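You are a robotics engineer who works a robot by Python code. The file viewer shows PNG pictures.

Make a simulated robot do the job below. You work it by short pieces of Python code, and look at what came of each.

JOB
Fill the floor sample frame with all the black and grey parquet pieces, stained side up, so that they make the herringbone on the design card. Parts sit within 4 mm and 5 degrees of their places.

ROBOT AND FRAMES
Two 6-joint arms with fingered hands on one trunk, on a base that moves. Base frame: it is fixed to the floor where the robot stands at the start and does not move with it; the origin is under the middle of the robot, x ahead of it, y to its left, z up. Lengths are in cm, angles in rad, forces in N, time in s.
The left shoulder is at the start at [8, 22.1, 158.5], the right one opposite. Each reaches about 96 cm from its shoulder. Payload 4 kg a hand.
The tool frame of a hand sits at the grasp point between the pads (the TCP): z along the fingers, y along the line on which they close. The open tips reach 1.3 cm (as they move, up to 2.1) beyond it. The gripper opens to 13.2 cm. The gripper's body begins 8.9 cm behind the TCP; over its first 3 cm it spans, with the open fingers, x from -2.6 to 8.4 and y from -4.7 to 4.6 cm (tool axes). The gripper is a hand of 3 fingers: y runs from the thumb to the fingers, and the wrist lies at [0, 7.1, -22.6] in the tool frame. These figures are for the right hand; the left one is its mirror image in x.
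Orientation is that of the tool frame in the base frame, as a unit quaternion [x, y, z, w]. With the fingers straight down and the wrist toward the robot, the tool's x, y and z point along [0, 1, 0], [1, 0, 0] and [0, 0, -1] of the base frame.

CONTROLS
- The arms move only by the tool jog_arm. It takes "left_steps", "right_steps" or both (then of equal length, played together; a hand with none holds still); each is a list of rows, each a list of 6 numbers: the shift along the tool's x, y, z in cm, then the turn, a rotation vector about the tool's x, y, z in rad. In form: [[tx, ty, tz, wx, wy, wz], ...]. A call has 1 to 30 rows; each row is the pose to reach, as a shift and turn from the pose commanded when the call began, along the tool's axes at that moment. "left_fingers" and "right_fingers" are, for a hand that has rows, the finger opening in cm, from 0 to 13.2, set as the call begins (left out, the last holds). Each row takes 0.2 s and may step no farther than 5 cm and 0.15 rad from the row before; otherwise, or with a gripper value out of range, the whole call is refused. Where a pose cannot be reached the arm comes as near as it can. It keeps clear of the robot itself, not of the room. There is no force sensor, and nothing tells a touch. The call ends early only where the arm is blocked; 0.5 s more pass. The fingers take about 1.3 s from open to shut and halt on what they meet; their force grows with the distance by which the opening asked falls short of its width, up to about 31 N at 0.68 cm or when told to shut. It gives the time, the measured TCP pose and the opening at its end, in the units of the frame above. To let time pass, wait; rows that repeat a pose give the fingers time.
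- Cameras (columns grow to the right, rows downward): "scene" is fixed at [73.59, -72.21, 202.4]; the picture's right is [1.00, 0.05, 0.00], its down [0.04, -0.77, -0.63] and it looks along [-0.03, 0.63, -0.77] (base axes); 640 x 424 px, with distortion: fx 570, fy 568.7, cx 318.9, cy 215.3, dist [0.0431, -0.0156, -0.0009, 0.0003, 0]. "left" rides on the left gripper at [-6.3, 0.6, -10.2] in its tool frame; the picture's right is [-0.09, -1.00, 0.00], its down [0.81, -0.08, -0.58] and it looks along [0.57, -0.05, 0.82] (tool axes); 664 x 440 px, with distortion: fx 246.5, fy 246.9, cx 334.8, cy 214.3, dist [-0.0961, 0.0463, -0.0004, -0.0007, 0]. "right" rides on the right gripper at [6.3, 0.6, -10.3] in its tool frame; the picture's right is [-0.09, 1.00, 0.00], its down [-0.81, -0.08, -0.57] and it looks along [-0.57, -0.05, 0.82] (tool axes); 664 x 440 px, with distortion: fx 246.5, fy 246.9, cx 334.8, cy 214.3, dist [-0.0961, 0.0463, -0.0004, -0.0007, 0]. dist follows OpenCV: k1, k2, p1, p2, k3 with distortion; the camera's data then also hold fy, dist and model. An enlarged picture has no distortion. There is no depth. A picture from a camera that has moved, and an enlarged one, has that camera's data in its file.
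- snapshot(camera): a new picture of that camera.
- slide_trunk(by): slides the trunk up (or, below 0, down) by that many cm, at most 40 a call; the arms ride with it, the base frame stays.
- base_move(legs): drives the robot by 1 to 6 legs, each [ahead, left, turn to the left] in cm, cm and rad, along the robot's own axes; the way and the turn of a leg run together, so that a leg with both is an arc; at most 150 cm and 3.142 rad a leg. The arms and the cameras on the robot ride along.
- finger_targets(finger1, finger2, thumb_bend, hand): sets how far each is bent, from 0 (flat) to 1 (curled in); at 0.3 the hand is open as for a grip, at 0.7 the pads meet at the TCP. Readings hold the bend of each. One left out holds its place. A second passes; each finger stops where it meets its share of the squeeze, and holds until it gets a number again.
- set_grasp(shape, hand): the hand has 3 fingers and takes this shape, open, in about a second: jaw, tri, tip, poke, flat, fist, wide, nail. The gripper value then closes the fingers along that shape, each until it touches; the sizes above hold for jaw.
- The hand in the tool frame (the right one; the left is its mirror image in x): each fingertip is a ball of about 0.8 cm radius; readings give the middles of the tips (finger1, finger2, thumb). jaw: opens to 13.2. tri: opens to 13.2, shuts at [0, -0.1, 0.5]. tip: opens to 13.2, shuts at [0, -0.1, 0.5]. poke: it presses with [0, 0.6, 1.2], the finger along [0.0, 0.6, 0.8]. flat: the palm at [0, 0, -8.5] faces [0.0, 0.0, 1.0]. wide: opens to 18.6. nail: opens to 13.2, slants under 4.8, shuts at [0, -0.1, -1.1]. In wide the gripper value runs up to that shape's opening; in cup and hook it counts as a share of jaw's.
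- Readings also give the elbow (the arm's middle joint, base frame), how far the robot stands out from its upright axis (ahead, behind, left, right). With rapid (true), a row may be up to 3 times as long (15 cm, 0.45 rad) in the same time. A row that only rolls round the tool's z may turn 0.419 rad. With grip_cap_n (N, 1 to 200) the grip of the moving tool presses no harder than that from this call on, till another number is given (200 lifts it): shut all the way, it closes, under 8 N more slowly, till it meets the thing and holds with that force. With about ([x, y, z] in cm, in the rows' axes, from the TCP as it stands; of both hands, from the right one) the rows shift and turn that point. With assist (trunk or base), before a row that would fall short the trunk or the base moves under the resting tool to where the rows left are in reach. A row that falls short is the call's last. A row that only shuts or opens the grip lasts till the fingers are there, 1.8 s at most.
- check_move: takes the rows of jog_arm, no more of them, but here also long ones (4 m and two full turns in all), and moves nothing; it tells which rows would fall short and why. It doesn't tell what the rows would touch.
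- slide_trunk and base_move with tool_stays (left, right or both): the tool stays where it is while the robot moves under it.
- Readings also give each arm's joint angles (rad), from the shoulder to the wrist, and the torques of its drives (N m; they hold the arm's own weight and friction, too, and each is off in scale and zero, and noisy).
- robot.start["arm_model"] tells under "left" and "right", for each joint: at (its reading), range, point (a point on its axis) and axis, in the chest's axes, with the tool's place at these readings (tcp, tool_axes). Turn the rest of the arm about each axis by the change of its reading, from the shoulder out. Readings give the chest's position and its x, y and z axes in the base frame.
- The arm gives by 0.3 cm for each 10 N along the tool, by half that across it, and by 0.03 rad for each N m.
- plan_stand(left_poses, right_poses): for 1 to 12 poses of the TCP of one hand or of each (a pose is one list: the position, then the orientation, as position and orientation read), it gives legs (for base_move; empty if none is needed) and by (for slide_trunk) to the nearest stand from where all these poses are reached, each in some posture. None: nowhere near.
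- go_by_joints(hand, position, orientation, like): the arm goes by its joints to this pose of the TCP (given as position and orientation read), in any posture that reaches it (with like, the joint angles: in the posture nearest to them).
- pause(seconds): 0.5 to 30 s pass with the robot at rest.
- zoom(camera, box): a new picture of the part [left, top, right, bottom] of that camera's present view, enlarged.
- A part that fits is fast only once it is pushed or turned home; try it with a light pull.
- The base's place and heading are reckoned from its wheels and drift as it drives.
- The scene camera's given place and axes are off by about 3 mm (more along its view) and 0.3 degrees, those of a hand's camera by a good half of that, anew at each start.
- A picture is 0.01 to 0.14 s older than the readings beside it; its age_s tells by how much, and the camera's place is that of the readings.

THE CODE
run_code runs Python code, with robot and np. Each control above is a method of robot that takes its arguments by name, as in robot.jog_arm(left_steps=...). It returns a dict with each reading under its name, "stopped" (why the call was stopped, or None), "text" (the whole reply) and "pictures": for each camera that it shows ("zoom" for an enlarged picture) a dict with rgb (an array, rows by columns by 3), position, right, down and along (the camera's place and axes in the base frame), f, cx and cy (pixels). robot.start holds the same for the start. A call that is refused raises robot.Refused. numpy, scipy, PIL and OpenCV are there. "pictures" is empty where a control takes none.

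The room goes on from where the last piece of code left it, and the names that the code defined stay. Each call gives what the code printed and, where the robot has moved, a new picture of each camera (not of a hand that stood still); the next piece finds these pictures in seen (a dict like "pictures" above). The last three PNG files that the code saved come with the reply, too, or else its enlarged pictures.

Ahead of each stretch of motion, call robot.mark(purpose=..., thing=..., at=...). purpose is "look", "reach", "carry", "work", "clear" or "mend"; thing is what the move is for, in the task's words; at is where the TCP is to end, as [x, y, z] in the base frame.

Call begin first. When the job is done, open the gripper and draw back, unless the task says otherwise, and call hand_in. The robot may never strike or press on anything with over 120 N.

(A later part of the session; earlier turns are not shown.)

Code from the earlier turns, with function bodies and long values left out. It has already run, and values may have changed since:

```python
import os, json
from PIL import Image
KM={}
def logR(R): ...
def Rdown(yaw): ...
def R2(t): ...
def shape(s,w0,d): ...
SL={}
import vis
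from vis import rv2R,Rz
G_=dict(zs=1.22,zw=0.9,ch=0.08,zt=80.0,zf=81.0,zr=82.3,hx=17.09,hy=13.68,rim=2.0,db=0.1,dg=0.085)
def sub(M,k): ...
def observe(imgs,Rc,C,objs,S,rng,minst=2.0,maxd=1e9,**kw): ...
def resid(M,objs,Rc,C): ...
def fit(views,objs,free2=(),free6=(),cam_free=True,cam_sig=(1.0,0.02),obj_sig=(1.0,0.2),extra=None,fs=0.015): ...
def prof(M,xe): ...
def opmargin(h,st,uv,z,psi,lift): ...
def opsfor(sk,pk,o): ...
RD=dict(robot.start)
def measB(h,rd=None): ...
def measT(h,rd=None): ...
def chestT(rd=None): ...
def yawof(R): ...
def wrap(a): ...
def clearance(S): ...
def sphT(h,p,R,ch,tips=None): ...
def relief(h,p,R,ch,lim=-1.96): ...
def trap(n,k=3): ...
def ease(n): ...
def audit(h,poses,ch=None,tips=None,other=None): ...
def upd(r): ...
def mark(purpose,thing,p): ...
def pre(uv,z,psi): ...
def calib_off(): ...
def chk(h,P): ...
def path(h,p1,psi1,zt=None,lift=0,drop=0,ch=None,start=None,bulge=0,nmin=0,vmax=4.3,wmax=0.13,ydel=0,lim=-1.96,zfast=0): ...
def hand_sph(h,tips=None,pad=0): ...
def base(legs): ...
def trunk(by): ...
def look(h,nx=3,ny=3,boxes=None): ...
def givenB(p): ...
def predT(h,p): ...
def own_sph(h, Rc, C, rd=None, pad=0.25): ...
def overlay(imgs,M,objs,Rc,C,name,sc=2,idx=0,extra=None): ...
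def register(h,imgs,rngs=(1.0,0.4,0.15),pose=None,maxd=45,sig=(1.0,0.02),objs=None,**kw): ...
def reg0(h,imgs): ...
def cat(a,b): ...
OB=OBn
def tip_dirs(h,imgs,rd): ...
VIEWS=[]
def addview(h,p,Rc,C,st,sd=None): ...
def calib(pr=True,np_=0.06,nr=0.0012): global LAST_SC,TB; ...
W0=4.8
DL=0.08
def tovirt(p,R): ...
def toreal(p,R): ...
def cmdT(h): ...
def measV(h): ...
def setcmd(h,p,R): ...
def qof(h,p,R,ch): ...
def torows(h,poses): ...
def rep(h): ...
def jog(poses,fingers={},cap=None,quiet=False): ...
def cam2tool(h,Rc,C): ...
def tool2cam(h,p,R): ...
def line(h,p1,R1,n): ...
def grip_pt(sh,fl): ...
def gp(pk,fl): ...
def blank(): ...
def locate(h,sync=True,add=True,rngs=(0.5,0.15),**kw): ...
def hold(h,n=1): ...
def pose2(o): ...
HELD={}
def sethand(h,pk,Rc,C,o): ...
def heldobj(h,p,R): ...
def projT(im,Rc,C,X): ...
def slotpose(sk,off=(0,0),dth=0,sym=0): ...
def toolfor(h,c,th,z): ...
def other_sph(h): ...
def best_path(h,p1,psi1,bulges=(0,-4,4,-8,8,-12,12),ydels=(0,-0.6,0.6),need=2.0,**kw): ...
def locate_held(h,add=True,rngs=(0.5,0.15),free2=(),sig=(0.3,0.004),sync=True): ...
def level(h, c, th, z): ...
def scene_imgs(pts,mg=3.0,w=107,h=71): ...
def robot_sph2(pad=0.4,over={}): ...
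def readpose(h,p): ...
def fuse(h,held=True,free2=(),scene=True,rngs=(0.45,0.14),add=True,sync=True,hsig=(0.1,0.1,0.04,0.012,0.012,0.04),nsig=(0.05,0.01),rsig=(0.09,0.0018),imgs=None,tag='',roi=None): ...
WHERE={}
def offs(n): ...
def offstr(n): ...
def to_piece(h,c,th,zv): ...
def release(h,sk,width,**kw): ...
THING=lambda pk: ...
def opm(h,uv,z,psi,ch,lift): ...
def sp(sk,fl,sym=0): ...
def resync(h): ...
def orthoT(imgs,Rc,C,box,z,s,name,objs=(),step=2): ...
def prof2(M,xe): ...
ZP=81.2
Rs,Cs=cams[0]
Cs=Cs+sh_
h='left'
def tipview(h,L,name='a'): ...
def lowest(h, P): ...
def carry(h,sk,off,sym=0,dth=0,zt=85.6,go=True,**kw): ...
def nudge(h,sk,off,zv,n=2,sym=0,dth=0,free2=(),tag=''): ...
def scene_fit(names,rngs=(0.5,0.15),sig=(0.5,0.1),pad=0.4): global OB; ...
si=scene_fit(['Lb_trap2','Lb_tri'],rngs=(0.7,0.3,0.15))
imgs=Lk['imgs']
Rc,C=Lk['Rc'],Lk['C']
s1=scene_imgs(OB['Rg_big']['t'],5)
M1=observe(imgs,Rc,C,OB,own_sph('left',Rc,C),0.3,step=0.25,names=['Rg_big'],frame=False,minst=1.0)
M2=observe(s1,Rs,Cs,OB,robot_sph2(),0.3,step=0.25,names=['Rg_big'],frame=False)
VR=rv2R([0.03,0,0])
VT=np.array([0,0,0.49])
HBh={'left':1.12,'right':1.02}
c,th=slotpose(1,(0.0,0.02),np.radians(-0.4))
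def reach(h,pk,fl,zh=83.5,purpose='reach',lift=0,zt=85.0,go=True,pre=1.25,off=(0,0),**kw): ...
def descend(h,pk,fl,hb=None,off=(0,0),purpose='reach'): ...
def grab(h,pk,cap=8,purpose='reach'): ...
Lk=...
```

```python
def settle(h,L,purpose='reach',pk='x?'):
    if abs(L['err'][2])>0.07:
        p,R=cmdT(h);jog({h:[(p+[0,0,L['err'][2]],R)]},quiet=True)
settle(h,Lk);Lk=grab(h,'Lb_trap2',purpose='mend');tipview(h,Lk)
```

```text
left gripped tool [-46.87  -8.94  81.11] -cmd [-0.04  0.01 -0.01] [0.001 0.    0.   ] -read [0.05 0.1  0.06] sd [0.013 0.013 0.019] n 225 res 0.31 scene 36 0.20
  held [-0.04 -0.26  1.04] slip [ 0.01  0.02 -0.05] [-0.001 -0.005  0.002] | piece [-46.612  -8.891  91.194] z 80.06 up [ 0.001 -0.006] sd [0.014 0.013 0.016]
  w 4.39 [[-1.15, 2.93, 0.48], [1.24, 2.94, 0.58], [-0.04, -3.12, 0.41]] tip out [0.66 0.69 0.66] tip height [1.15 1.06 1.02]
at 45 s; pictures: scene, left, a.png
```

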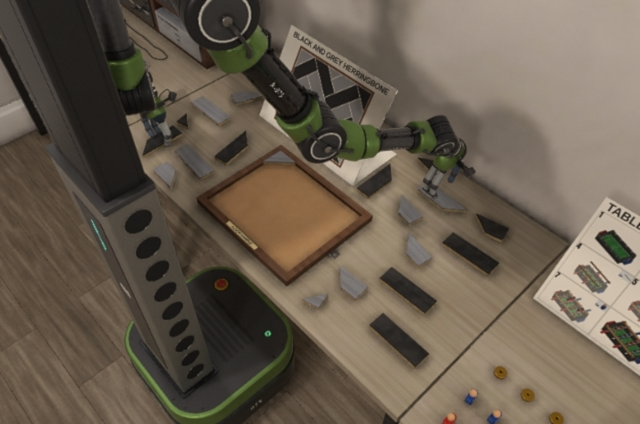

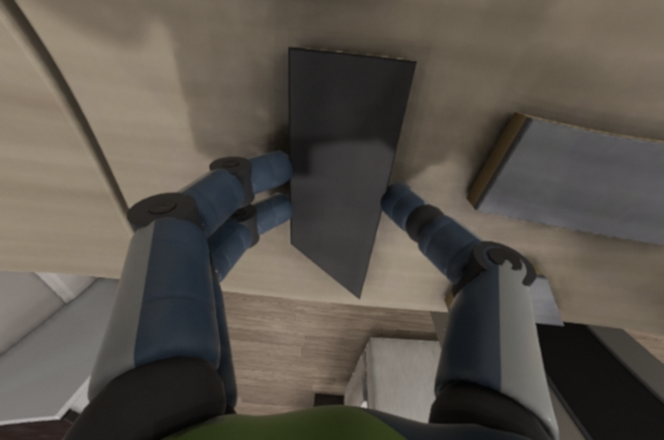

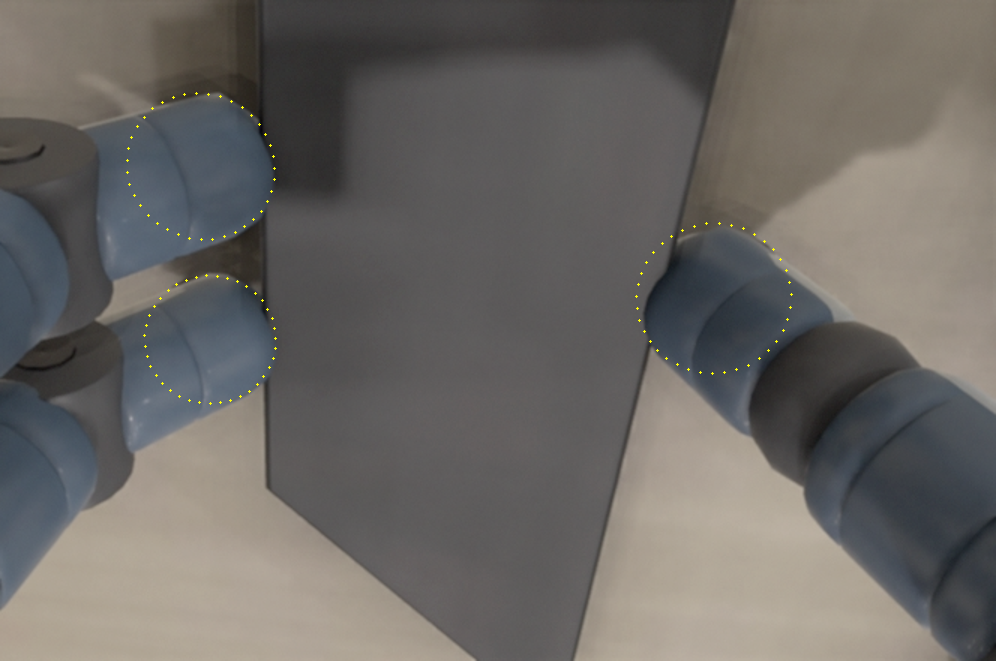

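```python
def carry(h,sk,off,sym=0,dth=0,zt=85.2,go=True,lift=2,zh=83.35,**kw):
    c,th=slotpose(sk,off,dth,sym);pt,Rt=level(h,c,th,zh)
    for z in (zt,zt+0.7,zt+1.4,zt+2.1):
        P=best_path(h,pt,yawof(Rt),zt=z,lift=lift,drop=1,wmax=0.14,**kw);lo=lowest(h,P[lift:])
        if lo>0.45: break
    t=chk(h,P);print('low %.2f'%lo,t)
    if not go: return P
    assert t=='every row is in reach' and lo>0.3
    mark('carry',THING(HELD[h]['pk']),pt);jog({h:P},quiet=True);print('  w',RD[h+'_grip_width'])
    assert RD[h+'_grip_width']>1.2
    return fuse(h,tag='hover')
p0,R0=cmdT(h);mark('carry','black parquet piece',p0+[0,0,2.6]);jog({h:line(h,p0+[0,0,2.6],R0,2)},quiet=True);print(RD['left_grip_width'])
assert RD['left_grip_width']>4
Lk=fuse(h,tag='lifted',hsig=(0.05,0.05,0.06,0.03,0.03,0.02))
if abs(HELD[h]['t'][2]-1.04)<0.12 and np.linalg.norm(HELD[h]['R'][:2,2])<0.05: Lk=carry(h,2,(0.2,-0.2),lift=0)
blank()
```

```text
4.34
left lifted tool [-46.81  -8.85  83.74] -cmd [0.06 0.08 0.03] [-0.001 -0.002  0.001] -read [ 0.07 -0.06  0.02] sd [0.013 0.014 0.021] n 234 res 0.11 scene 37 0.28
  held [-0.03 -0.26  1.04] slip [ 0.01  0.   -0.  ] [ 0.001  0.006 -0.001] | piece [-46.549  -8.817  91.292] z 82.70 up [-0.003  0.001] sd [0.016 0.014 0.017]
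path {'n': 13.0, 'mg': 0.07, 'dq': 0.22, 'tilt': 0.0, 'q3': 1.46, 'q2': -0.43, 'card': 10.5, 'wall': 30.04, 'box': 25.29, 'card2': 67.99, 'arm': 25.42} bulge 4 0
low 0.49 every row is in reach
  w 4.32
left hover tool [-12.84   7.41  84.44] -cmd [-0.16 -0.02  0.05] [0.002 0.    0.001] -read [-0.09  0.13  0.08] sd [0.012 0.01  0.015] n 322 res 0.23 scene 92 0.12
  held [-0.04 -0.23  1.05] slip [-0.01  0.03  0.01] [-0.001  0.001  0.001] | piece [-12.646   7.274  45.047] z 83.39 up [0.    0.004] sd [0.014 0.012 0.017]
at 49 s; pictures: scene, left
```

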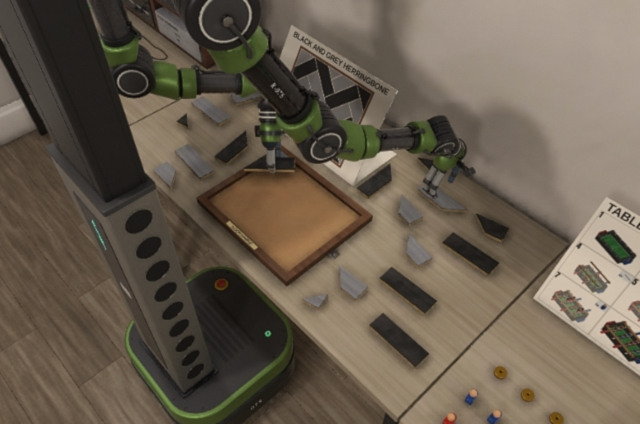

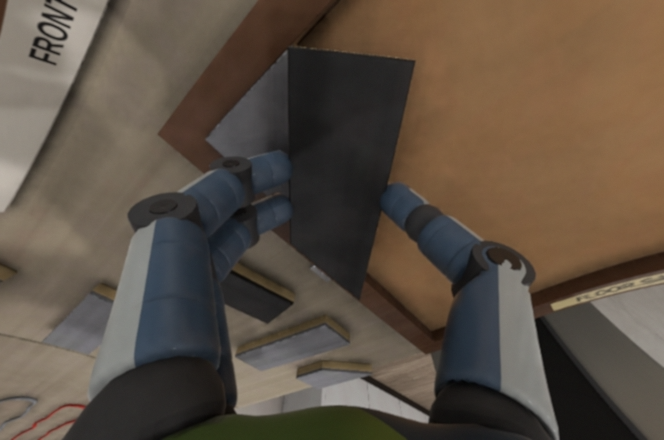

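```python
Lk=nudge(h,2,(-0.04,0.0),83.27,n=3,tag='in');blank()
```

```text
left in tool [-12.94   7.69  83.27] -cmd [-0.03  0.09  0.  ] [ 0.002 -0.001  0.   ] -read [-0.05  0.01 -0.02] sd [0.012 0.009 0.015] n 349 res 0.26 scene 97 0.38
  held [-0.05 -0.23  1.03] slip [-0.    0.   -0.02] [ 0.003 -0.002  0.   ] | piece [-12.743   7.558  45.007] z 82.24 up [-0.004  0.004] sd [0.013 0.011 0.017]
  OFF slot 2 [-0.07  0.09] 0.01 deg asked (-0.04, 0.0) w 4.32
at 50 s; pictures: scene, left
```

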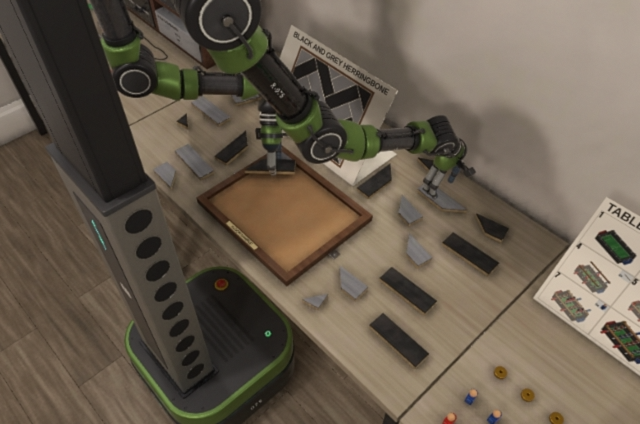

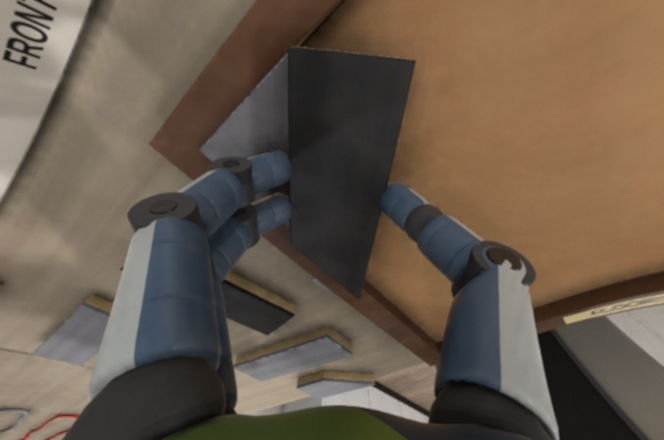

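```python
def release(h,sk,width=None,free2=(),show=True):
    pk=HELD[h]['pk'];o=heldobj(h,*cmdT(h));th=np.radians(pose2(o)[2]);mark('clear',THING(pk),cmdT(h)[0])
    jog({h:hold(h)},{h:width or RD[h+'_grip_width']+0.9},quiet=True);o['R']=Rz(th);o['t']=np.r_[o['t'][:2],ZP];OB[pk]=o;WHERE[pk]=sk;HELD.pop(h)
    ns={n:(0.04,0.008) for n in free2};ns[pk]=(0.1,0.02);L=fuse(h,held=False,free2=[pk]+list(free2),nsig=ns,tag='released')
    k=L['M']['nm']==pk
    if k.any(): print('  edge residuals',np.round(np.percentile(resid(sub(L['M'],k),L['objs'],L['Rc'],L['C']),[5,50,95]),3))
    if show: c=OB[pk]['t'];orthoT(L['imgs'],L['Rc'],L['C'],(c[0]-9,c[0]+9,c[1]-9,c[1]+9),ZP+1.26,36,'a',[OB[n] for n in WHERE],2)
    return L
Lk=release(h,2)
```

```text
left released tool [-12.91   7.66  83.23] -cmd [ 0.03 -0.03 -0.04] [0.001 0.001 0.   ] -read [-0.04  0.01 -0.03] sd [0.009 0.008 0.012] n 300 res 0.21 scene 70 0.29
   Lb_trap2 2 moved [ 0.219 -0.217] 1.44 sd [0.011 0.01 ] OFF [ 0.15 -0.13  1.45] n 75 70
  edge residuals [-0.004  0.001  0.122]
at 51 s; pictures: scene, left, a.png
```

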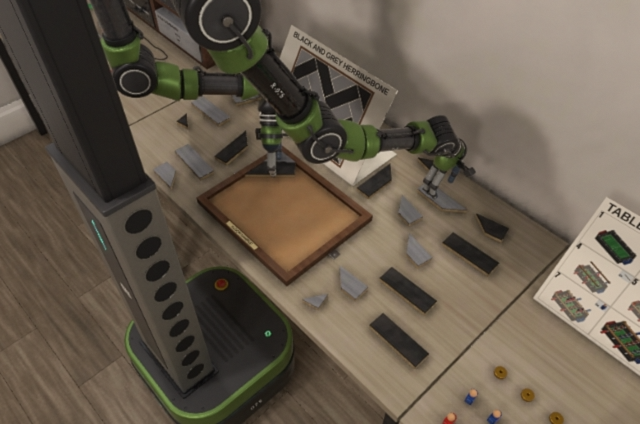

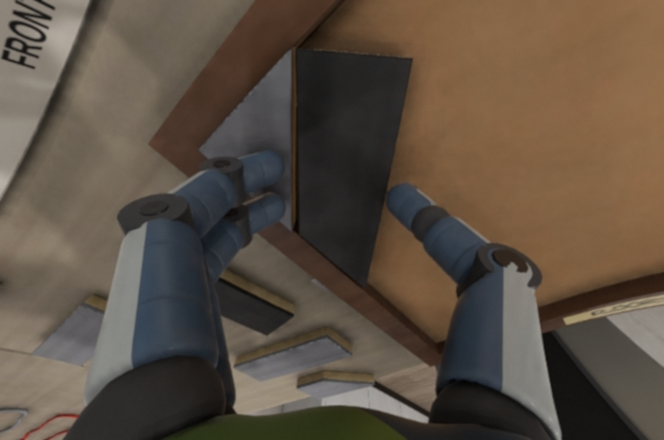

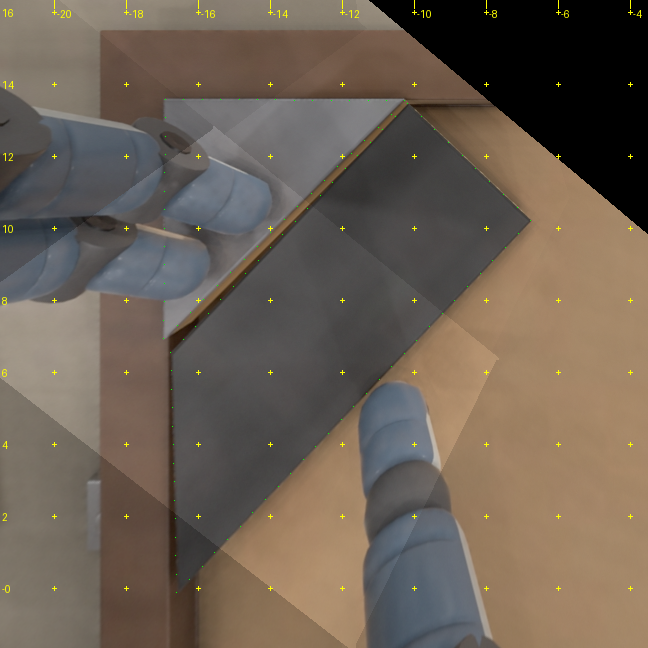

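```python
def poly2(o): return o['poly']@o['R'][:2,:2].T+o['t'][:2]
def sep(P,Q):
    best=-1e9
    for A,B in ((P,Q),(Q,P)):
        t=np.roll(A,-1,0)-A;t/=np.linalg.norm(t,axis=1)[:,None];n=np.c_[t[:,1],-t[:,0]];best=max(best,((B@n.T).min(0)-(A*n).sum(1)).max())
    return best
def gaps(P,skip=()):
    g={WHERE[n]:sep(P,poly2(OB[n])) for n in WHERE if n not in skip};g.update(L=P[:,0].min()+G_['hx'],R=G_['hx']-P[:,0].max(),F=P[:,1].min()+G_['hy'],B=G_['hy']-P[:,1].max());return {k:v for k,v in g.items() if v<1.5}
def spoly(sk,off=(0,0),dth=0): c,th=slotpose(sk,off,dth);return shape(SL[sk]['sh'],W0,DL)@R2(th).T+c
def approach(sk,tgt,want=0.13):
    best=None
    for du in np.arange(-0.9,0.91,0.03):
        for dv in np.arange(-0.9,0.91,0.03):
            d=np.hypot(du,dv)
            if best and d>best[0]: continue
            g=gaps(spoly(sk,np.array(tgt)+[du,dv]));c=d+8*max(0,want-min(g.values(),default=9))
            if best is None or c<best[0]: best=(c,np.array(tgt)+[du,dv],g)
    print('slot',sk,'approach',np.round(best[1],2),{k:round(v,2) for k,v in best[2].items()},'at target',{k:round(v,2) for k,v in gaps(spoly(sk,tgt)).items()});return best[1]
def reach(h,pk,fl,zh=83.3,purpose='reach',lift=2,zt=85.2,go=True,pre=1.25,off=(0,0),**kw):
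    uv,ps=gp(pk,fl);t=np.r_[uv+off,zh];P=best_path(h,t,ps,zt=zt,lift=lift,drop=1,wmax=0.14,**kw);lo=lowest(h,P[max(lift-1,0):]);tx=chk(h,P);print('low %.2f'%lo,tx)
    wd=min(grip_pt(OB[pk]['sh'],fl)[1]+pre,13)
    if not go: return P,wd
    assert tx=='every row is in reach' and lo>0.3
    mark(purpose,THING(pk),t);jog({h:P},{h:wd},quiet=True);return fuse(h,held=False,tag='over piece')
def pick(h,pk,fl,hb=None,off=(0,0)):
    L=descend(h,pk,fl,hb,off);assert np.abs(L['err'][:2]).max()<0.4
    if L['err'][2]<-0.09 or L['err'][2]>0.12: settle(h,L)
    return grab(h,pk)
HBh={'left':1.22,'right':1.05}
P,wd=reach(h,'Lg_trap',1,go=False,need=2.5);print([np.round(p,1).tolist() for p,R in P][::3])
```

```text
path {'n': 23.0, 'mg': 0.23, 'dq': 0.18, 'tilt': 0.0, 'q3': 0.89, 'q2': -0.28, 'card': 3.43, 'wall': 6.68, 'box': 11.57, 'card2': 68.22, 'arm': 25.77} bulge 12 0
low 0.66 every row is in reach
[[-12.9, 7.7, 83.5], [-15.8, 7.3, 85.2], [-25.1, 7.2, 85.2], [-32.9, 9.2, 85.2], [-39.0, 13.5, 85.2], [-43.3, 20.0, 85.2], [-45.8, 28.8, 85.2], [-46.4, 34.7, 83.6]]
at 51 s; pictures: scene
```

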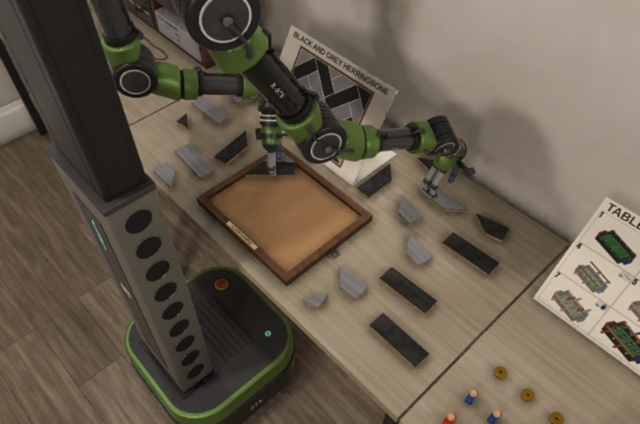

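```python
mark('reach','grey parquet piece',P[-1][0]);jog({h:P},{h:wd},quiet=True)
Lk=fuse(h,held=False,free2=['Lg_trap','Lb_big'],nsig={'Lg_trap':(0.08,0.01),'Lb_big':(0.3,0.05)},scene=False,tag='over piece')
scene_fit(['Lb_trap2'],sig=(0.1,0.02))
Lk=pick(h,'Lg_trap',1);tipview(h,Lk)
```

```text
left over piece tool [-46.32  34.61  82.95] -cmd [ 0.04 -0.11 -0.35] [-0.014 -0.003 -0.001] -read [ 0.11 -0.11  0.01] sd [0.016 0.023 0.013] n 285 res 0.25 scene 0 
   Lg_trap  moved [-0.009 -0.034] 0.10 sd [0.018 0.022]  n 136 0
   Lb_big  moved [-0.039 -0.034] 0.21 sd [0.028 0.025]  n 52 0
Lb_trap2 [-12.53   7.33  46.47] moved [-0.   -0.01  0.02] n 82 sd [0.012 0.012] res 0.18 OFF [ 0.14 -0.14  1.47]
left at piece tool [-46.41  34.62  81.33] -cmd [-0.04 -0.05  0.11] [ 0.006 -0.001 -0.003] -read [ 0.12 -0.04  0.05] sd [0.008 0.004 0.007] n 263 res 0.38 scene 0 
  off grip [-0.05  0.05 -0.11] tilt [0.006 0.001 0.003]
left gripped tool [-46.35  34.69  81.21] -cmd [ 0.07  0.06 -0.01] [ 0.001 -0.     0.   ] -read [ 0.07 -0.04  0.05] sd [0.012 0.012 0.009] n 241 res 0.29 scene 0 
  held [-0.03  0.17  1.17] slip [-0.07  0.05 -0.03] [ 0.003 -0.    -0.   ] | piece [-46.367  34.524   2.236] z 80.04 up [ 0.    -0.004] sd [0.016 0.013 0.019]
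  w 4.43 [[-1.28, 2.94, 0.5], [1.16, 3.06, 0.51], [-0.03, -2.87, 0.4]] tip out [0.57 0.7  0.52] tip height [1.23 1.23 1.18]
at 60 s; pictures: scene, left, a.png
```

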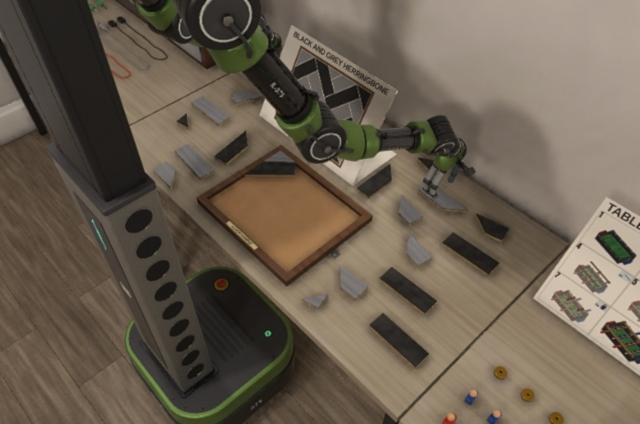

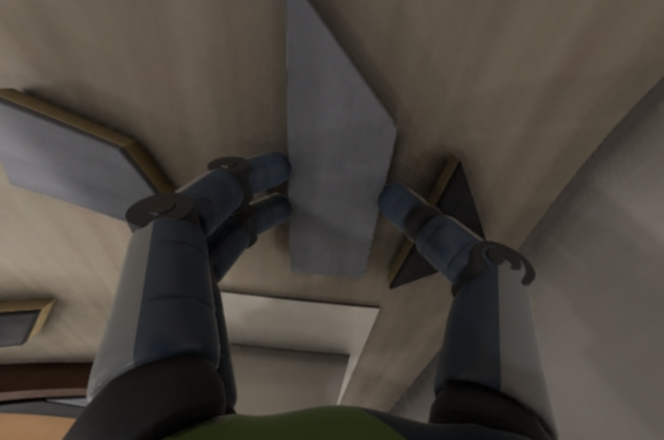

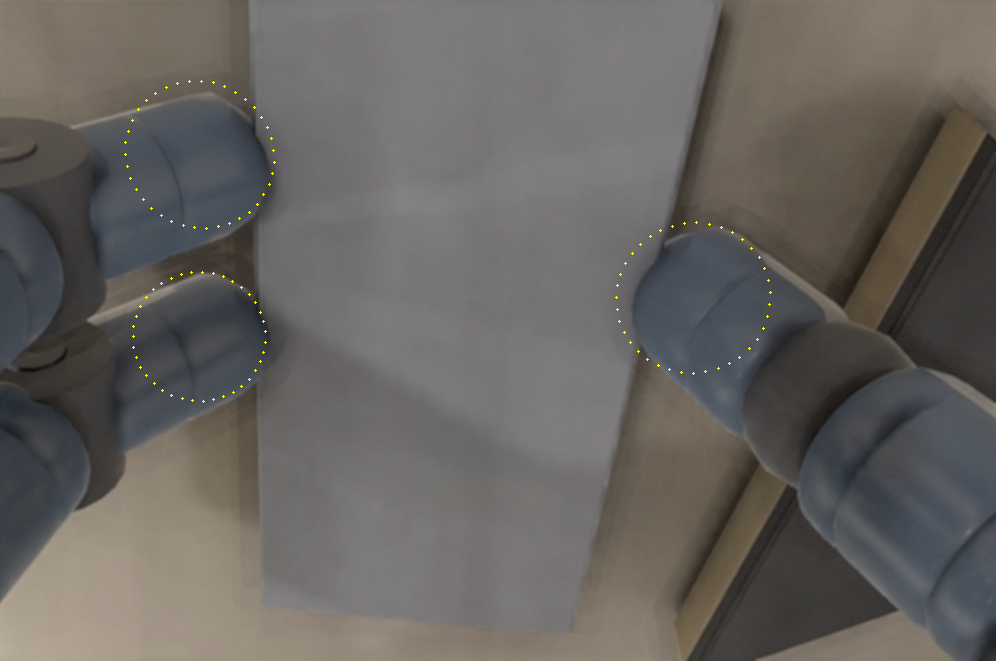

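```python
def audit(h,poses,ch=None,tips=None,other=None):
    ch=ch or chestT();cl={};mg=9;Q=[];tilt=0
    for p,R in poses:
        S,q=sphT(h,p,R,ch,tips)
        if q is None: return dict(mg=-1,ok=False)
        if h in HELD:
            o=heldobj(h,p,R);B=o['poly'];B=np.vstack([B,(B+np.roll(B,1,0))/2]);S=np.vstack([S,np.c_[np.c_[B,np.ones(len(B))]@o['R'].T+o['t'],np.full(len(B),0.4)]])
        Q.append(q);r=KM[h]['rng'];mg=min(mg,np.minimum(q-r[:,0],r[:,1]-q).min());tilt=max(tilt,np.arccos(min(1,-R[2,2])))
        c=clearance(S)
        if other is not None: c['arm']=(np.linalg.norm(S[:,None,:3]-other[None,:,:3],axis=2)-S[:,None,3]-other[None,:,3]).min()
        for k,v in c.items(): cl[k]=min(cl.get(k,99),v)
    Q=np.array(Q);out=dict(n=len(poses),mg=mg,dq=np.abs(np.diff(Q,axis=0)).max() if len(Q)>1 else 0,tilt=tilt,q3=Q[:,2].min(),q2=Q[:,1].min(),**cl)
    return {k:round(float(v),2) for k,v in out.items()}
def insert(h,sk,app,tgt,zv,sym=0,free2=(),dth=0):
    ca,th=slotpose(sk,app,dth,sym);pa,Ra=to_piece(h,ca,th,zv);ct,_=slotpose(sk,tgt,dth,sym);pt,Rt=to_piece(h,ct,th,zv);p0,R0=cmdT(h)
    P=[(np.r_[pa[:2],p0[2]+(zv-p0[2])*0.3],Ra),(np.r_[pa[:2],p0[2]+(zv-p0[2])*0.8],Ra),(pa,Ra)]
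    if np.linalg.norm(pa-pt)>0.02: P+=[((pa+pt)/2,Ra),(pt,Rt)]
    mark('carry',THING(HELD[h]['pk']),pt);jog({h:P},quiet=True);L=fuse(h,free2=free2,nsig=(0.12,0.02),tag='in');q=pose2(L['objs'][HELD[h]['pk']])
    L['off']=q[:2]-SL[sk]['c'];print('  OFF slot',sk,np.round(L['off'],2),'%.2f deg'%np.degrees(wrap(np.radians(q[2])-SL[sk]['th']-sym*np.pi)),'asked',tgt,'w',RD[h+'_grip_width'],{k:round(v,2) for k,v in gaps(poly2(L['objs'][HELD[h]['pk']])).items()});return L
tgt=(-0.04,0.03);app=approach(3,tgt)
Lk=carry(h,3,app,need=2.8,bulges=(0,-8,8,-12,12,-16,16));Lk=insert(h,3,app,tgt,83.36,free2=['Lb_trap2']);blank()
```

```text
slot 3 approach [ 0.32 -0.33] {2: np.float64(0.13), 'L': np.float64(0.4)} at target {2: np.float64(-0.38), 'L': np.float64(0.04)}
path {'n': 45.0, 'mg': 0.05, 'dq': 0.19, 'tilt': 0.16, 'q3': 0.8, 'q2': -0.3, 'card': 3.22, 'wall': 6.77, 'box': 10.44, 'card2': 67.16, 'arm': 14.07} bulge -12 0
low 0.50 every row is in reach
  w 4.46
left hover tool [-12.15   0.77  84.5 ] -cmd [ 0.3   0.29 -0.01] [0.002 0.001 0.002] -read [0.06 0.04 0.04] sd [0.007 0.011 0.008] n 393 res 0.47 scene 77 0.31
  held [-0.04  0.17  1.22] slip [-0.01  0.    0.05] [0.011 0.009 0.002] | piece [-12.06    0.631  45.038] z 83.28 up [ 0.001 -0.012] sd [0.011 0.014 0.012]
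left in tool [-12.82   0.82  83.34] -cmd [-0.01 -0.03 -0.02] [-0.005  0.006  0.002] -read [0.06 0.04 0.06] sd [0.007 0.015 0.011] n 300 res 0.45 scene 42 0.29
  held [-0.01  0.14  1.22] slip [ 0.03 -0.02 -0.  ] [-0.    -0.001  0.001] | piece [-12.726   0.709  45.018] z 82.12 up [ 0.007 -0.004] sd [0.022 0.072 0.041]
   Lb_trap2 2 moved [ 0.017 -0.004] 0.14 sd [0.011 0.019] OFF [ 0.16 -0.14  1.6 ] n 35 34
  OFF slot 3 [-0.05  0.03] 0.02 deg asked (-0.04, 0.03) w 1.08 {2: np.float64(-0.42), 'L': np.float64(0.03)}
at 71 s; pictures: scene, left
```

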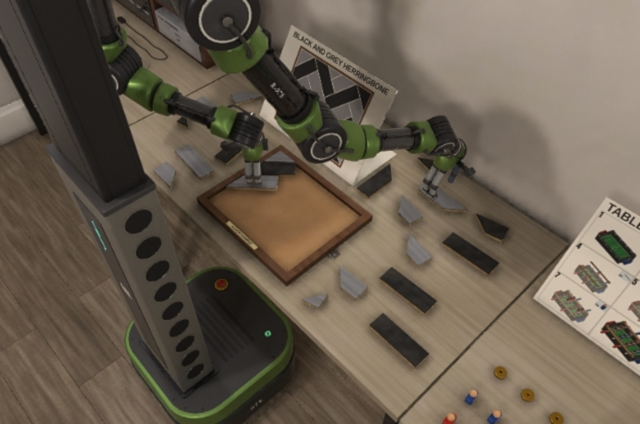

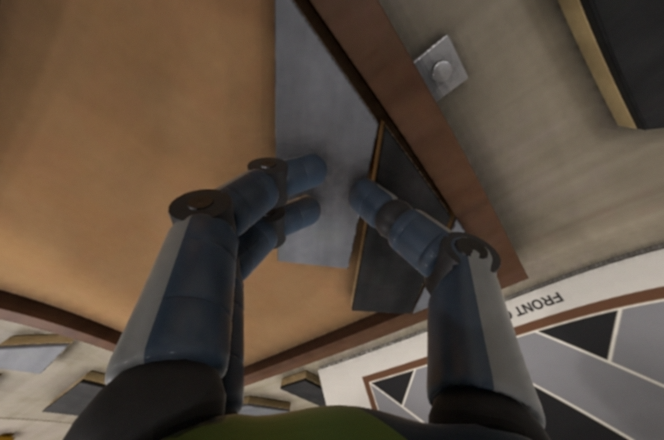

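```python
pk=HELD.pop(h)['pk'];VIEWS.pop();c,th=slotpose(3,(0.5,-0.5));OB[pk]=dict(OB[pk],t=np.r_[c,ZP],R=Rz(th));WHERE[pk]=3
print(RD['left_fingertips'],RD['left_grip_width'])
Lk=fuse(h,held=False,free2=['Lg_trap','Lb_trap2'],nsig={'Lg_trap':(0.4,0.05),'Lb_trap2':(0.05,0.01)},rngs=(0.7,0.35,0.14))
c=OB[pk]['t'];orthoT(Lk['imgs'],Lk['Rc'],Lk['C'],(c[0]-9,c[0]+9,c[1]-9,c[1]+13),ZP+1.26,36,'a',[OB[n] for n in WHERE],2)
orthoT(scene_imgs(c,10),Rs,Cs,(c[0]-9,c[0]+9,c[1]-9,c[1]+13),ZP+1.26,36,'b',[OB[n] for n in WHERE],2);print(gaps(poly2(OB[pk]),[pk]))
```

```text
[[-1.2, 1.27, 0.53], [1.26, 1.53, 0.44], [0.1, -1.45, 0.44]] 1.08
left  tool [-12.84   0.84  83.31] -cmd [-0.03  0.01 -0.03] [ 0.001 -0.001 -0.   ] -read [0.03 0.05 0.03] sd [0.006 0.011 0.009] n 420 res 0.61 scene 141 0.35
   Lg_trap 3 moved [0.054 0.022] -1.25 sd [0.009 0.011] OFF [ 0.55 -0.48 -1.25] n 93 106
   Lb_trap2 2 moved [-0.021  0.019] -0.10 sd [0.01  0.015] OFF [ 0.14 -0.12  1.5 ] n 67 35
{2: np.float64(0.33545811426457917), 'L': np.float64(0.4737612956182211)}
at 71 s; pictures: a.png, b.png
```

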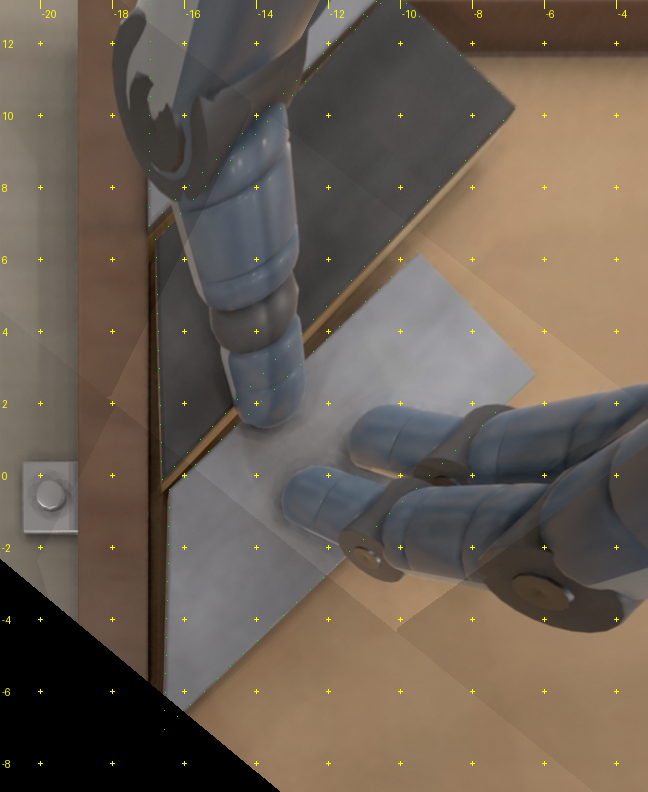

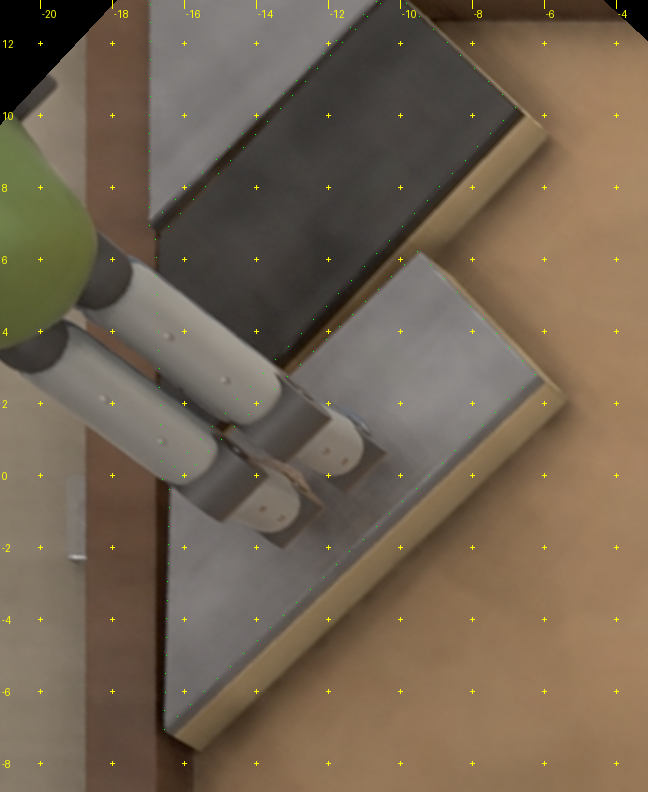

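```python
def tuck(h,pk,edge_n,tgt,side='fingers',along=0.0,gap0=0.45,zc=82.1,beta=None,extra=0.0,dth=0,go=True,psi=None,slide=None,purpose='work'):
    """push piece pk to offset tgt by its edge whose outward normal points at angle edge_n (deg)"""
    sk=WHERE[pk];n=np.array([np.cos(np.radians(edge_n)),np.sin(np.radians(edge_n))]);t=np.array([-n[1],n[0]])
    Pn=poly2(OB[pk]);Pt=spoly(sk,tgt,dth);cn=OB[pk]['t'][:2];ct=SL[sk]['c']+tgt
    tips=np.array(RD[h+'_fingertips']);w=RD[h+'_grip_width'];yf=(tips[:2,1].mean()-tips[2,1])/2;ym=(tips[:2,1].mean()+tips[2,1])/2*0.5
    tf=VR.T@(np.array([0,yf+ym,0.51])-VT);tt=VR.T@(np.array([0,-yf+ym,0.39])-VT);tip,oth,rad=(tf,tt,0.8) if side=='fingers' else (tt,tf,0.9)
    if psi is None: psi=np.radians(edge_n)+(0 if side=='fingers' else np.pi)
    if beta is None: beta=np.arcsin((83.72-zc)/(2*yf))
    R=Rdown(psi)@rv2R([beta if side=='fingers' else -beta,0,0])
    tn=Pn[np.argsort(-(Pn@n))[:2]];s0=cn@t+along;d0=np.interp(s0,*zip(*sorted(zip(tn@t,tn@n))))
    s1=s0+((ct-cn)@t if slide is None else slide);d1=(Pt@n).max()
    m0=np.r_[n*(d0+rad+gap0)+t*s0,zc];m1=np.r_[n*(d1+rad-0.06-extra)+t*s1,zc]
    p0,R0=cmdT(h);ms=p0+R0@tip;v=logR(R@R0.T);far=np.linalg.norm(m0[:2]-ms[:2]);k=max(3,int(np.ceil(max(np.linalg.norm(v)/0.085,far/2.0)))+1);P=[]
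    for i,a in enumerate(ease(k)):
        b=min(1,a*2.0) if far<1.2 else min(1,a*1.5);zz=ms[2]+(zc-ms[2])*(a if far<1.2 else max(0,(a-0.6)/0.4))+(0.45*np.sin(np.pi*min(1,(i+1)/(k-1))) if far>=1.2 else 0)
        Ri=rv2R(v*min(1,a*1.15))@R0;P.append((np.r_[ms[:2]+(m0[:2]-ms[:2])*b,zz]-Ri@tip,Ri))
    mc=m0-np.r_[n*gap0,0]
    for m in (mc,(mc+m1)/2,m1): P.append((m-R@tip,R))
    a=audit(h,P,tips=tips,other=other_sph(h));tx=chk(h,P);print('tuck',a,tx,'push',np.round(m1-mc,2)[:2],'other tip z',np.round([(p+Rr@oth)[2] for p,Rr in P],2))
    if not go: return P
    assert tx=='every row is in reach'
    mark(purpose,THING(pk),P[-1][0]);jog({h:P},quiet=True);o=dict(OB[pk]);th=slotpose(sk)[1];th0=np.radians(pose2(o)[2]);th+=np.pi*np.round(wrap(th0-th)/np.pi)
    o['t']=np.r_[ct,ZP];o['R']=Rz(th+dth);OB[pk]=o;return m1,tip
def check(h,names,sig=(0.2,0.03),rngs=(0.5,0.3,0.14),c=None,r=10):
    L=fuse(h,held=False,free2=names,nsig=sig,rngs=rngs,tag='check')
    for n in names: print('   gaps',WHERE[n],{k:round(float(v),2) for k,v in gaps(poly2(OB[n]),[n]).items()})
    c=OB[names[0]]['t'] if c is None else c;bx=(c[0]-r,c[0]+r,c[1]-r,c[1]+r)
    a=orthoT(L['imgs'],L['Rc'],L['C'],bx,ZP+1.26,30,'a',[OB[n] for n in WHERE],2);b=orthoT(scene_imgs(np.r_[c[:2],82],r+2),Rs,Cs,bx,ZP+1.26,30,'b',[OB[n] for n in WHERE],2)
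    A,B=Image.open('a.png'),Image.open('b.png');I=Image.new('RGB',(A.width*2,A.height));I.paste(A,(0,0));I.paste(B,(A.width,0));os.remove('a.png');os.remove('b.png');I.save('chk.png');return L
p0,R0=cmdT(h);mark('mend','grey parquet piece',p0);jog({h:[(p0+[0.3,-0.3,0.4],R0)]*2},{h:6.0})
m1,tip=tuck(h,'Lg_trap',-45,np.array([-0.06,0.08]),purpose='mend')
c,th=slotpose(2,(0,0));OB['Lb_trap2']=dict(OB['Lb_trap2'],t=np.r_[c,ZP],R=Rz(th))
Lk=check(h,['Lg_trap','Lb_trap2']);print('tip',Lk['p']+Lk['R']@tip-m1)
```

```text
left t 71.8 read [-12.5    0.48  83.58] yaw -45.0 -cmd [ 0.05 -0.06 -0.12] [0.002 0.003 0.001] w 6.0 [[-1.29, 3.83, 0.5], [1.21, 3.95, 0.46], [-0.03, -3.81, 0.55]] zc 155.21
tuck {'n': 7.0, 'mg': 0.29, 'dq': 0.06, 'tilt': 0.21, 'q3': 1.41, 'q2': -0.18, 'card': 16.21, 'wall': 42.3, 'box': 44.65, 'card2': 65.03, 'arm': 13.56} every row is in reach push [-0.66  0.6 ] other tip z [83.72 83.78 83.83 83.61 83.61 83.61 83.61]
left check tool [-13.39   1.35  82.71] -cmd [-0.05 -0.02 -0.11] [ 0.001 -0.003 -0.   ] -read [ 0.04  0.06 -0.  ] sd [0.007 0.012 0.01 ] n 281 res 0.44 scene 88 0.41
   Lg_trap 3 moved [0.022 0.01 ] 0.19 sd [0.013 0.012] OFF [-0.04  0.09  0.19] n 66 53
   Lb_trap2 2 moved [-0.044  0.059] -0.08 sd [0.025 0.026] OFF [-0.04  0.06 -0.08] n 24 35
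   gaps 3 {2: 0.04, 'L': 0.04}
   gaps 2 {1: -0.0, 3: 0.04, 'L': 0.02, 'B': 0.03}
tip [-0.04618958 -0.01863473 -0.10611383]
at 75 s; pictures: scene, left, chk.png
```

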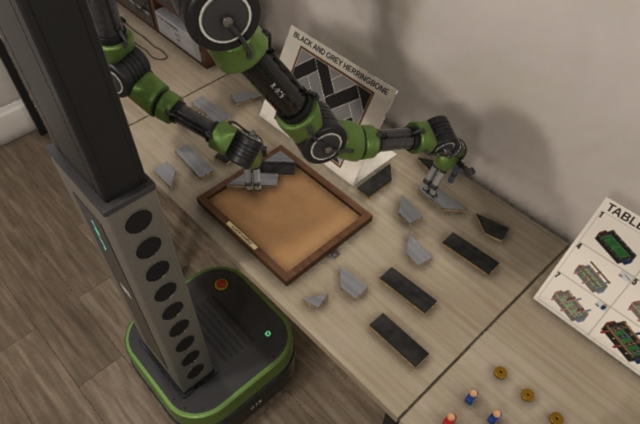

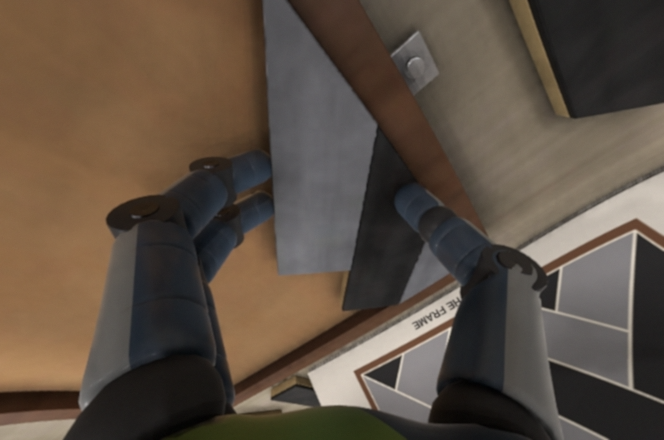

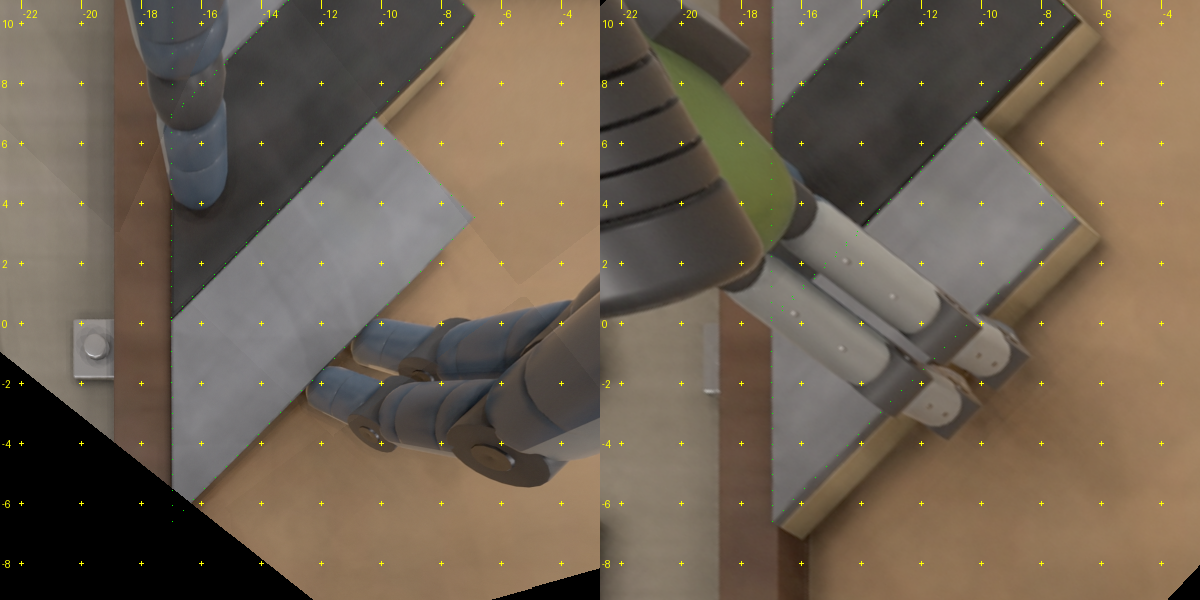

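```python
HBh={'left':1.05,'right':0.88};ZB={'left':0.0,'right':-0.2}
def leave(h,back):
    # first row after a push: ease off the piece while rising
    p0,R0=cmdT(h);return (p0+np.r_[back,0.35],R0)
def reach(h,pk,fl,zh=83.3,purpose='reach',lift=2,zt=85.2,go=True,pre=1.25,off=(0,0),back=None,both=None,**kw):
    uv,ps=gp(pk,fl);t=np.r_[uv+off,zh];P0=[] if back is None else [leave(h,np.array(back))]
    P=P0+best_path(h,t,ps,zt=zt,lift=lift-len(P0),drop=1,wmax=0.14,start=P0[0] if P0 else None,**kw);lo=lowest(h,P[lift:]);tx=chk(h,P);print('low %.2f'%lo,tx)
    wd=min(grip_pt(OB[pk]['sh'],fl)[1]+pre,13)
    if not go: return P,wd
    assert tx=='every row is in reach' and lo>0.3
    mark(purpose,THING(pk),t);jog({h:P},{} if abs(wd-RD[h+'_grip_width'])<0.35 else {h:wd},quiet=True);return fuse(h,held=False,tag='over piece')
def tiltpose(h,sk,off,side,beta,zmid,sym=0):
    c,th=slotpose(sk,off,0,sym);pt,Rt=level(h,c,th,0);R=Rt@rv2R([beta if side=='fingers' else -beta,0,0]);p=np.r_[c,0]-R@HELD[h]['t'];p[2]=zmid;return p,R
def carry_t(h,sk,off,side,beta=0.21,sym=0,zt=85.5,zh=84.9,go=True,**kw):
    pt,Rt=tiltpose(h,sk,off,side,beta,zh+ZB[h],sym);psi=yawof(Rt)
    for z in (zt,zt+0.7,zt+1.4,zt+2.1):
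        P=best_path(h,pt,psi,zt=z,lift=2,drop=1,wmax=0.13,**kw);k=min(7,len(P)-3);a=np.r_[np.zeros(len(P)-k-1),ease(k),1]
        P=[(p,R@rv2R([ai*(beta if side=='fingers' else -beta),0,0])) for (p,R),ai in zip(P,a)];lo=lowest(h,P[2:])
        if lo>0.4: break
    t=chk(h,P);print('low %.2f'%lo,t,audit(h,P[-8:]),'down',audit(h,[tiltpose(h,sk,off,side,beta,82.85,sym)])['mg'])
    if not go: return P
    assert t=='every row is in reach' and lo>0.25
    mark('carry',THING(HELD[h]['pk']),pt);jog({h:P},quiet=True);print('  w',RD[h+'_grip_width']);assert RD[h+'_grip_width']>grip_pt(OB[HELD[h]['pk']]['sh'],0)[1]-0.9
    return fuse(h,tag='hover')
def lower_t(h,sk,off,side,beta=0.21,sym=0,zmid=82.9):
    pt,Rt=tiltpose(h,sk,off,side,beta,zmid+ZB[h],sym);p0,R0=cmdT(h);mark('carry',THING(HELD[h]['pk']),pt)
    jog({h:[(np.r_[p0[:2]+(pt[:2]-p0[:2])*a,p0[2]+(pt[2]-p0[2])*b],Rt) for a,b in ((0.8,0.25),(1,0.75),(1,1))]},quiet=True)
    L=fuse(h,tag='down');o=L['objs'][HELD[h]['pk']];print('  OFF',np.round(o['t'][:2]-SL[sk]['c'],2),'w',RD[h+'_grip_width']);return L
def letgo(h,sk,width=6.0,shift=(0,0)):
    pk=HELD[h]['pk'];o=heldobj(h,*cmdT(h));th=np.arctan2(o['R'][1,0]-o['R'][0,1],o['R'][0,0]+o['R'][1,1]);mark('carry',THING(pk),cmdT(h)[0])
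    jog({h:hold(h)},{h:width},quiet=True);o['R']=Rz(th);o['t']=np.r_[o['t'][:2]+shift,ZP];OB[pk]=o;WHERE[pk]=sk;HELD.pop(h)
    L=fuse(h,held=False,free2=[pk],nsig=(0.3,0.04),rngs=(0.6,0.3,0.14),tag='let go');k=L['M']['nm']==pk
    if k.any(): print('  edge residuals',np.round(np.percentile(resid(sub(L['M'],k),L['objs'],L['Rc'],L['C']),[5,50,95]),3),{k:round(float(v),2) for k,v in gaps(poly2(OB[pk]),[pk]).items()})
    return L
Lk=reach(h,'Lb_trap1',0,back=(0.25,-0.25));Lk=pick(h,'Lb_trap1',0)
off4=(0.3,-0.15);print(gaps(spoly(4,off4)));P=carry_t(h,4,off4,'thumb',go=False);blank()
```

```text
path {'n': 12.0, 'mg': 0.23, 'dq': 0.1, 'tilt': 0.16, 'q3': 1.49, 'q2': -0.28, 'card': 14.06, 'wall': 36.14, 'box': 36.58, 'card2': 66.04, 'arm': 14.16} bulge 0 0
low 0.64 every row is in reach
left over piece tool [-28.48   4.8   83.32] -cmd [-0.14  0.02  0.02] [ 0.002  0.002 -0.   ] -read [0.14 0.15 0.06] sd [0.005 0.007 0.008] n 263 res 0.50 scene 0 
left at piece tool [-28.29   4.84  81.  ] -cmd [ 0.05  0.05 -0.05] [ 0.001  0.002 -0.001] -read [0.04 0.1  0.07] sd [0.004 0.007 0.007] n 234 res 0.38 scene 0 
  off grip [0.04 0.06 0.05] tilt [0.002 0.001 0.001]
left gripped tool [-28.27   4.85  81.  ] -cmd [0.01 0.01 0.01] [ 0.002 -0.001 -0.001] -read [0.05 0.08 0.06] sd [0.012 0.011 0.008] n 218 res 0.29 scene 61 0.45
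  held [-0.08 -0.18  0.96] slip [-0.04  0.04 -0.01] [ 0.006 -0.001  0.   ] | piece [-28.436   4.744 -80.151] z 80.04 up [0.004 0.001] sd [0.013 0.012 0.012]
  w 4.37 [[-1.22, 2.98, 0.55], [1.3, 3.01, 0.53], [-0.01, -2.99, 0.39]] tip out [0.63 0.66 0.62] tip height [1.   1.03 0.96]
{3: np.float64(0.4617795174075461), 'L': np.float64(0.37943725152286234), 'F': np.float64(-0.019881656286788285)}
path {'n': 22.0, 'mg': 0.06, 'dq': 0.16, 'tilt': 0.14, 'q3': 1.54, 'q2': -0.35, 'card': 8.28, 'wall': 35.13, 'box': 35.87, 'card2': 70.21, 'arm': 22.15} bulge 0 0
low 0.62 every row is in reach {'n': 8.0, 'mg': 0.15, 'dq': 0.19, 'tilt': 0.21, 'q3': 1.69, 'q2': -0.35, 'card': 19.53, 'wall': 39.06, 'box': 44.72, 'card2': 69.05} down 0.75
at 80 s; pictures: scene, left
```

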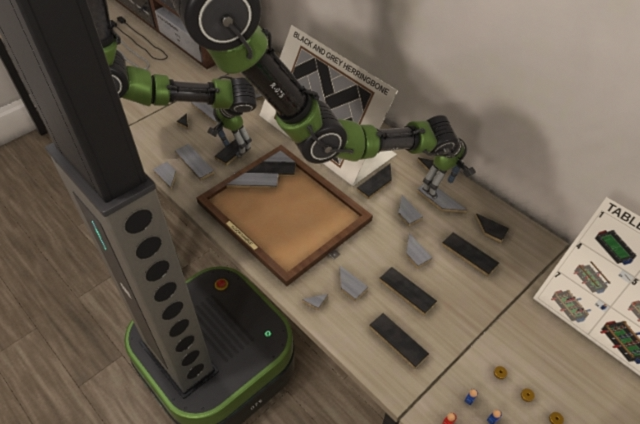

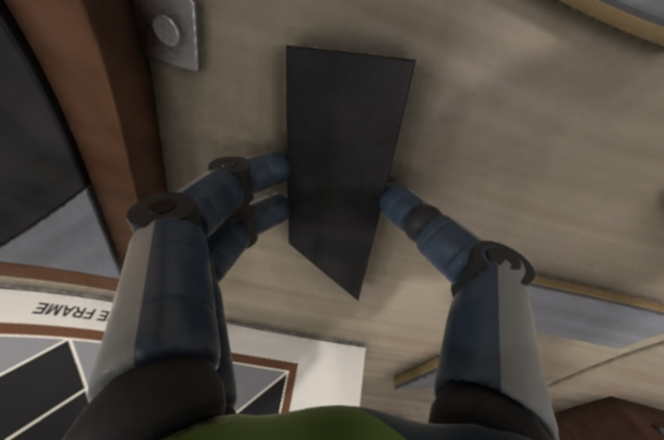

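```python
off4=(0.25,0.05);Lk=carry_t(h,4,off4,'thumb');Lk=lower_t(h,4,off4,'thumb');Lk=letgo(h,4)
c=OB['Lb_trap1']['t'];orthoT(Lk['imgs'],Lk['Rc'],Lk['C'],(c[0]-9,c[0]+9,c[1]-9,c[1]+9),ZP+1.26,30,'a',[OB[n] for n in WHERE],2);
```

```text
path {'n': 22.0, 'mg': 0.05, 'dq': 0.16, 'tilt': 0.14, 'q3': 1.54, 'q2': -0.35, 'card': 8.28, 'wall': 35.13, 'box': 35.87, 'card2': 70.2, 'arm': 22.2} bulge 0 0
low 0.62 every row is in reach {'n': 8.0, 'mg': 0.14, 'dq': 0.19, 'tilt': 0.21, 'q3': 1.69, 'q2': -0.35, 'card': 19.39, 'wall': 38.92, 'box': 44.78, 'card2': 69.03} down 0.74
  w 4.32
left hover tool [-12.55  -6.11  85.14] -cmd [-0.09  0.02  0.24] [-0.001 -0.002  0.001] -read [-0.09  0.08  0.  ] sd [0.015 0.011 0.012] n 325 res 0.26 scene 99 0.19
  held [-0.08 -0.24  0.98] slip [-0.   -0.07  0.02] [-0.001 -0.003  0.001] | piece [-12.462  -6.078  44.931] z 84.13 up [ 0.14  -0.149] sd [0.015 0.012 0.015]
left down tool [-12.54  -6.03  82.86] -cmd [-0.04  0.06 -0.04] [-0.001 -0.003 -0.002] -read [-0.09  0.14  0.06] sd [0.013 0.012 0.011] n 296 res 0.26 scene 87 0.24
  held [-0.08 -0.24  0.98] slip [0. 0. 0.] [ 0.001 -0.001  0.   ] | piece [-12.456  -5.997  44.791] z 81.85 up [ 0.138 -0.149] sd [0.014 0.012 0.014]
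  OFF [0.22 0.11] w 4.32
left let go tool [-12.55  -6.04  82.85] -cmd [-0.01 -0.01 -0.01] [-0. -0. -0.] -read [-0.1   0.13  0.04] sd [0.012 0.012 0.01 ] n 313 res 0.34 scene 85 0.33
   Lb_trap1 4 moved [ 0.096 -0.101] -0.32 sd [0.011 0.012] OFF [ 0.31  0.01 -0.48] n 118 85
  edge residuals [-0.002  0.005  0.126] {3: 0.33, 'L': 0.33, 'F': 0.18}
at 87 s; pictures: scene, left, a.png
```

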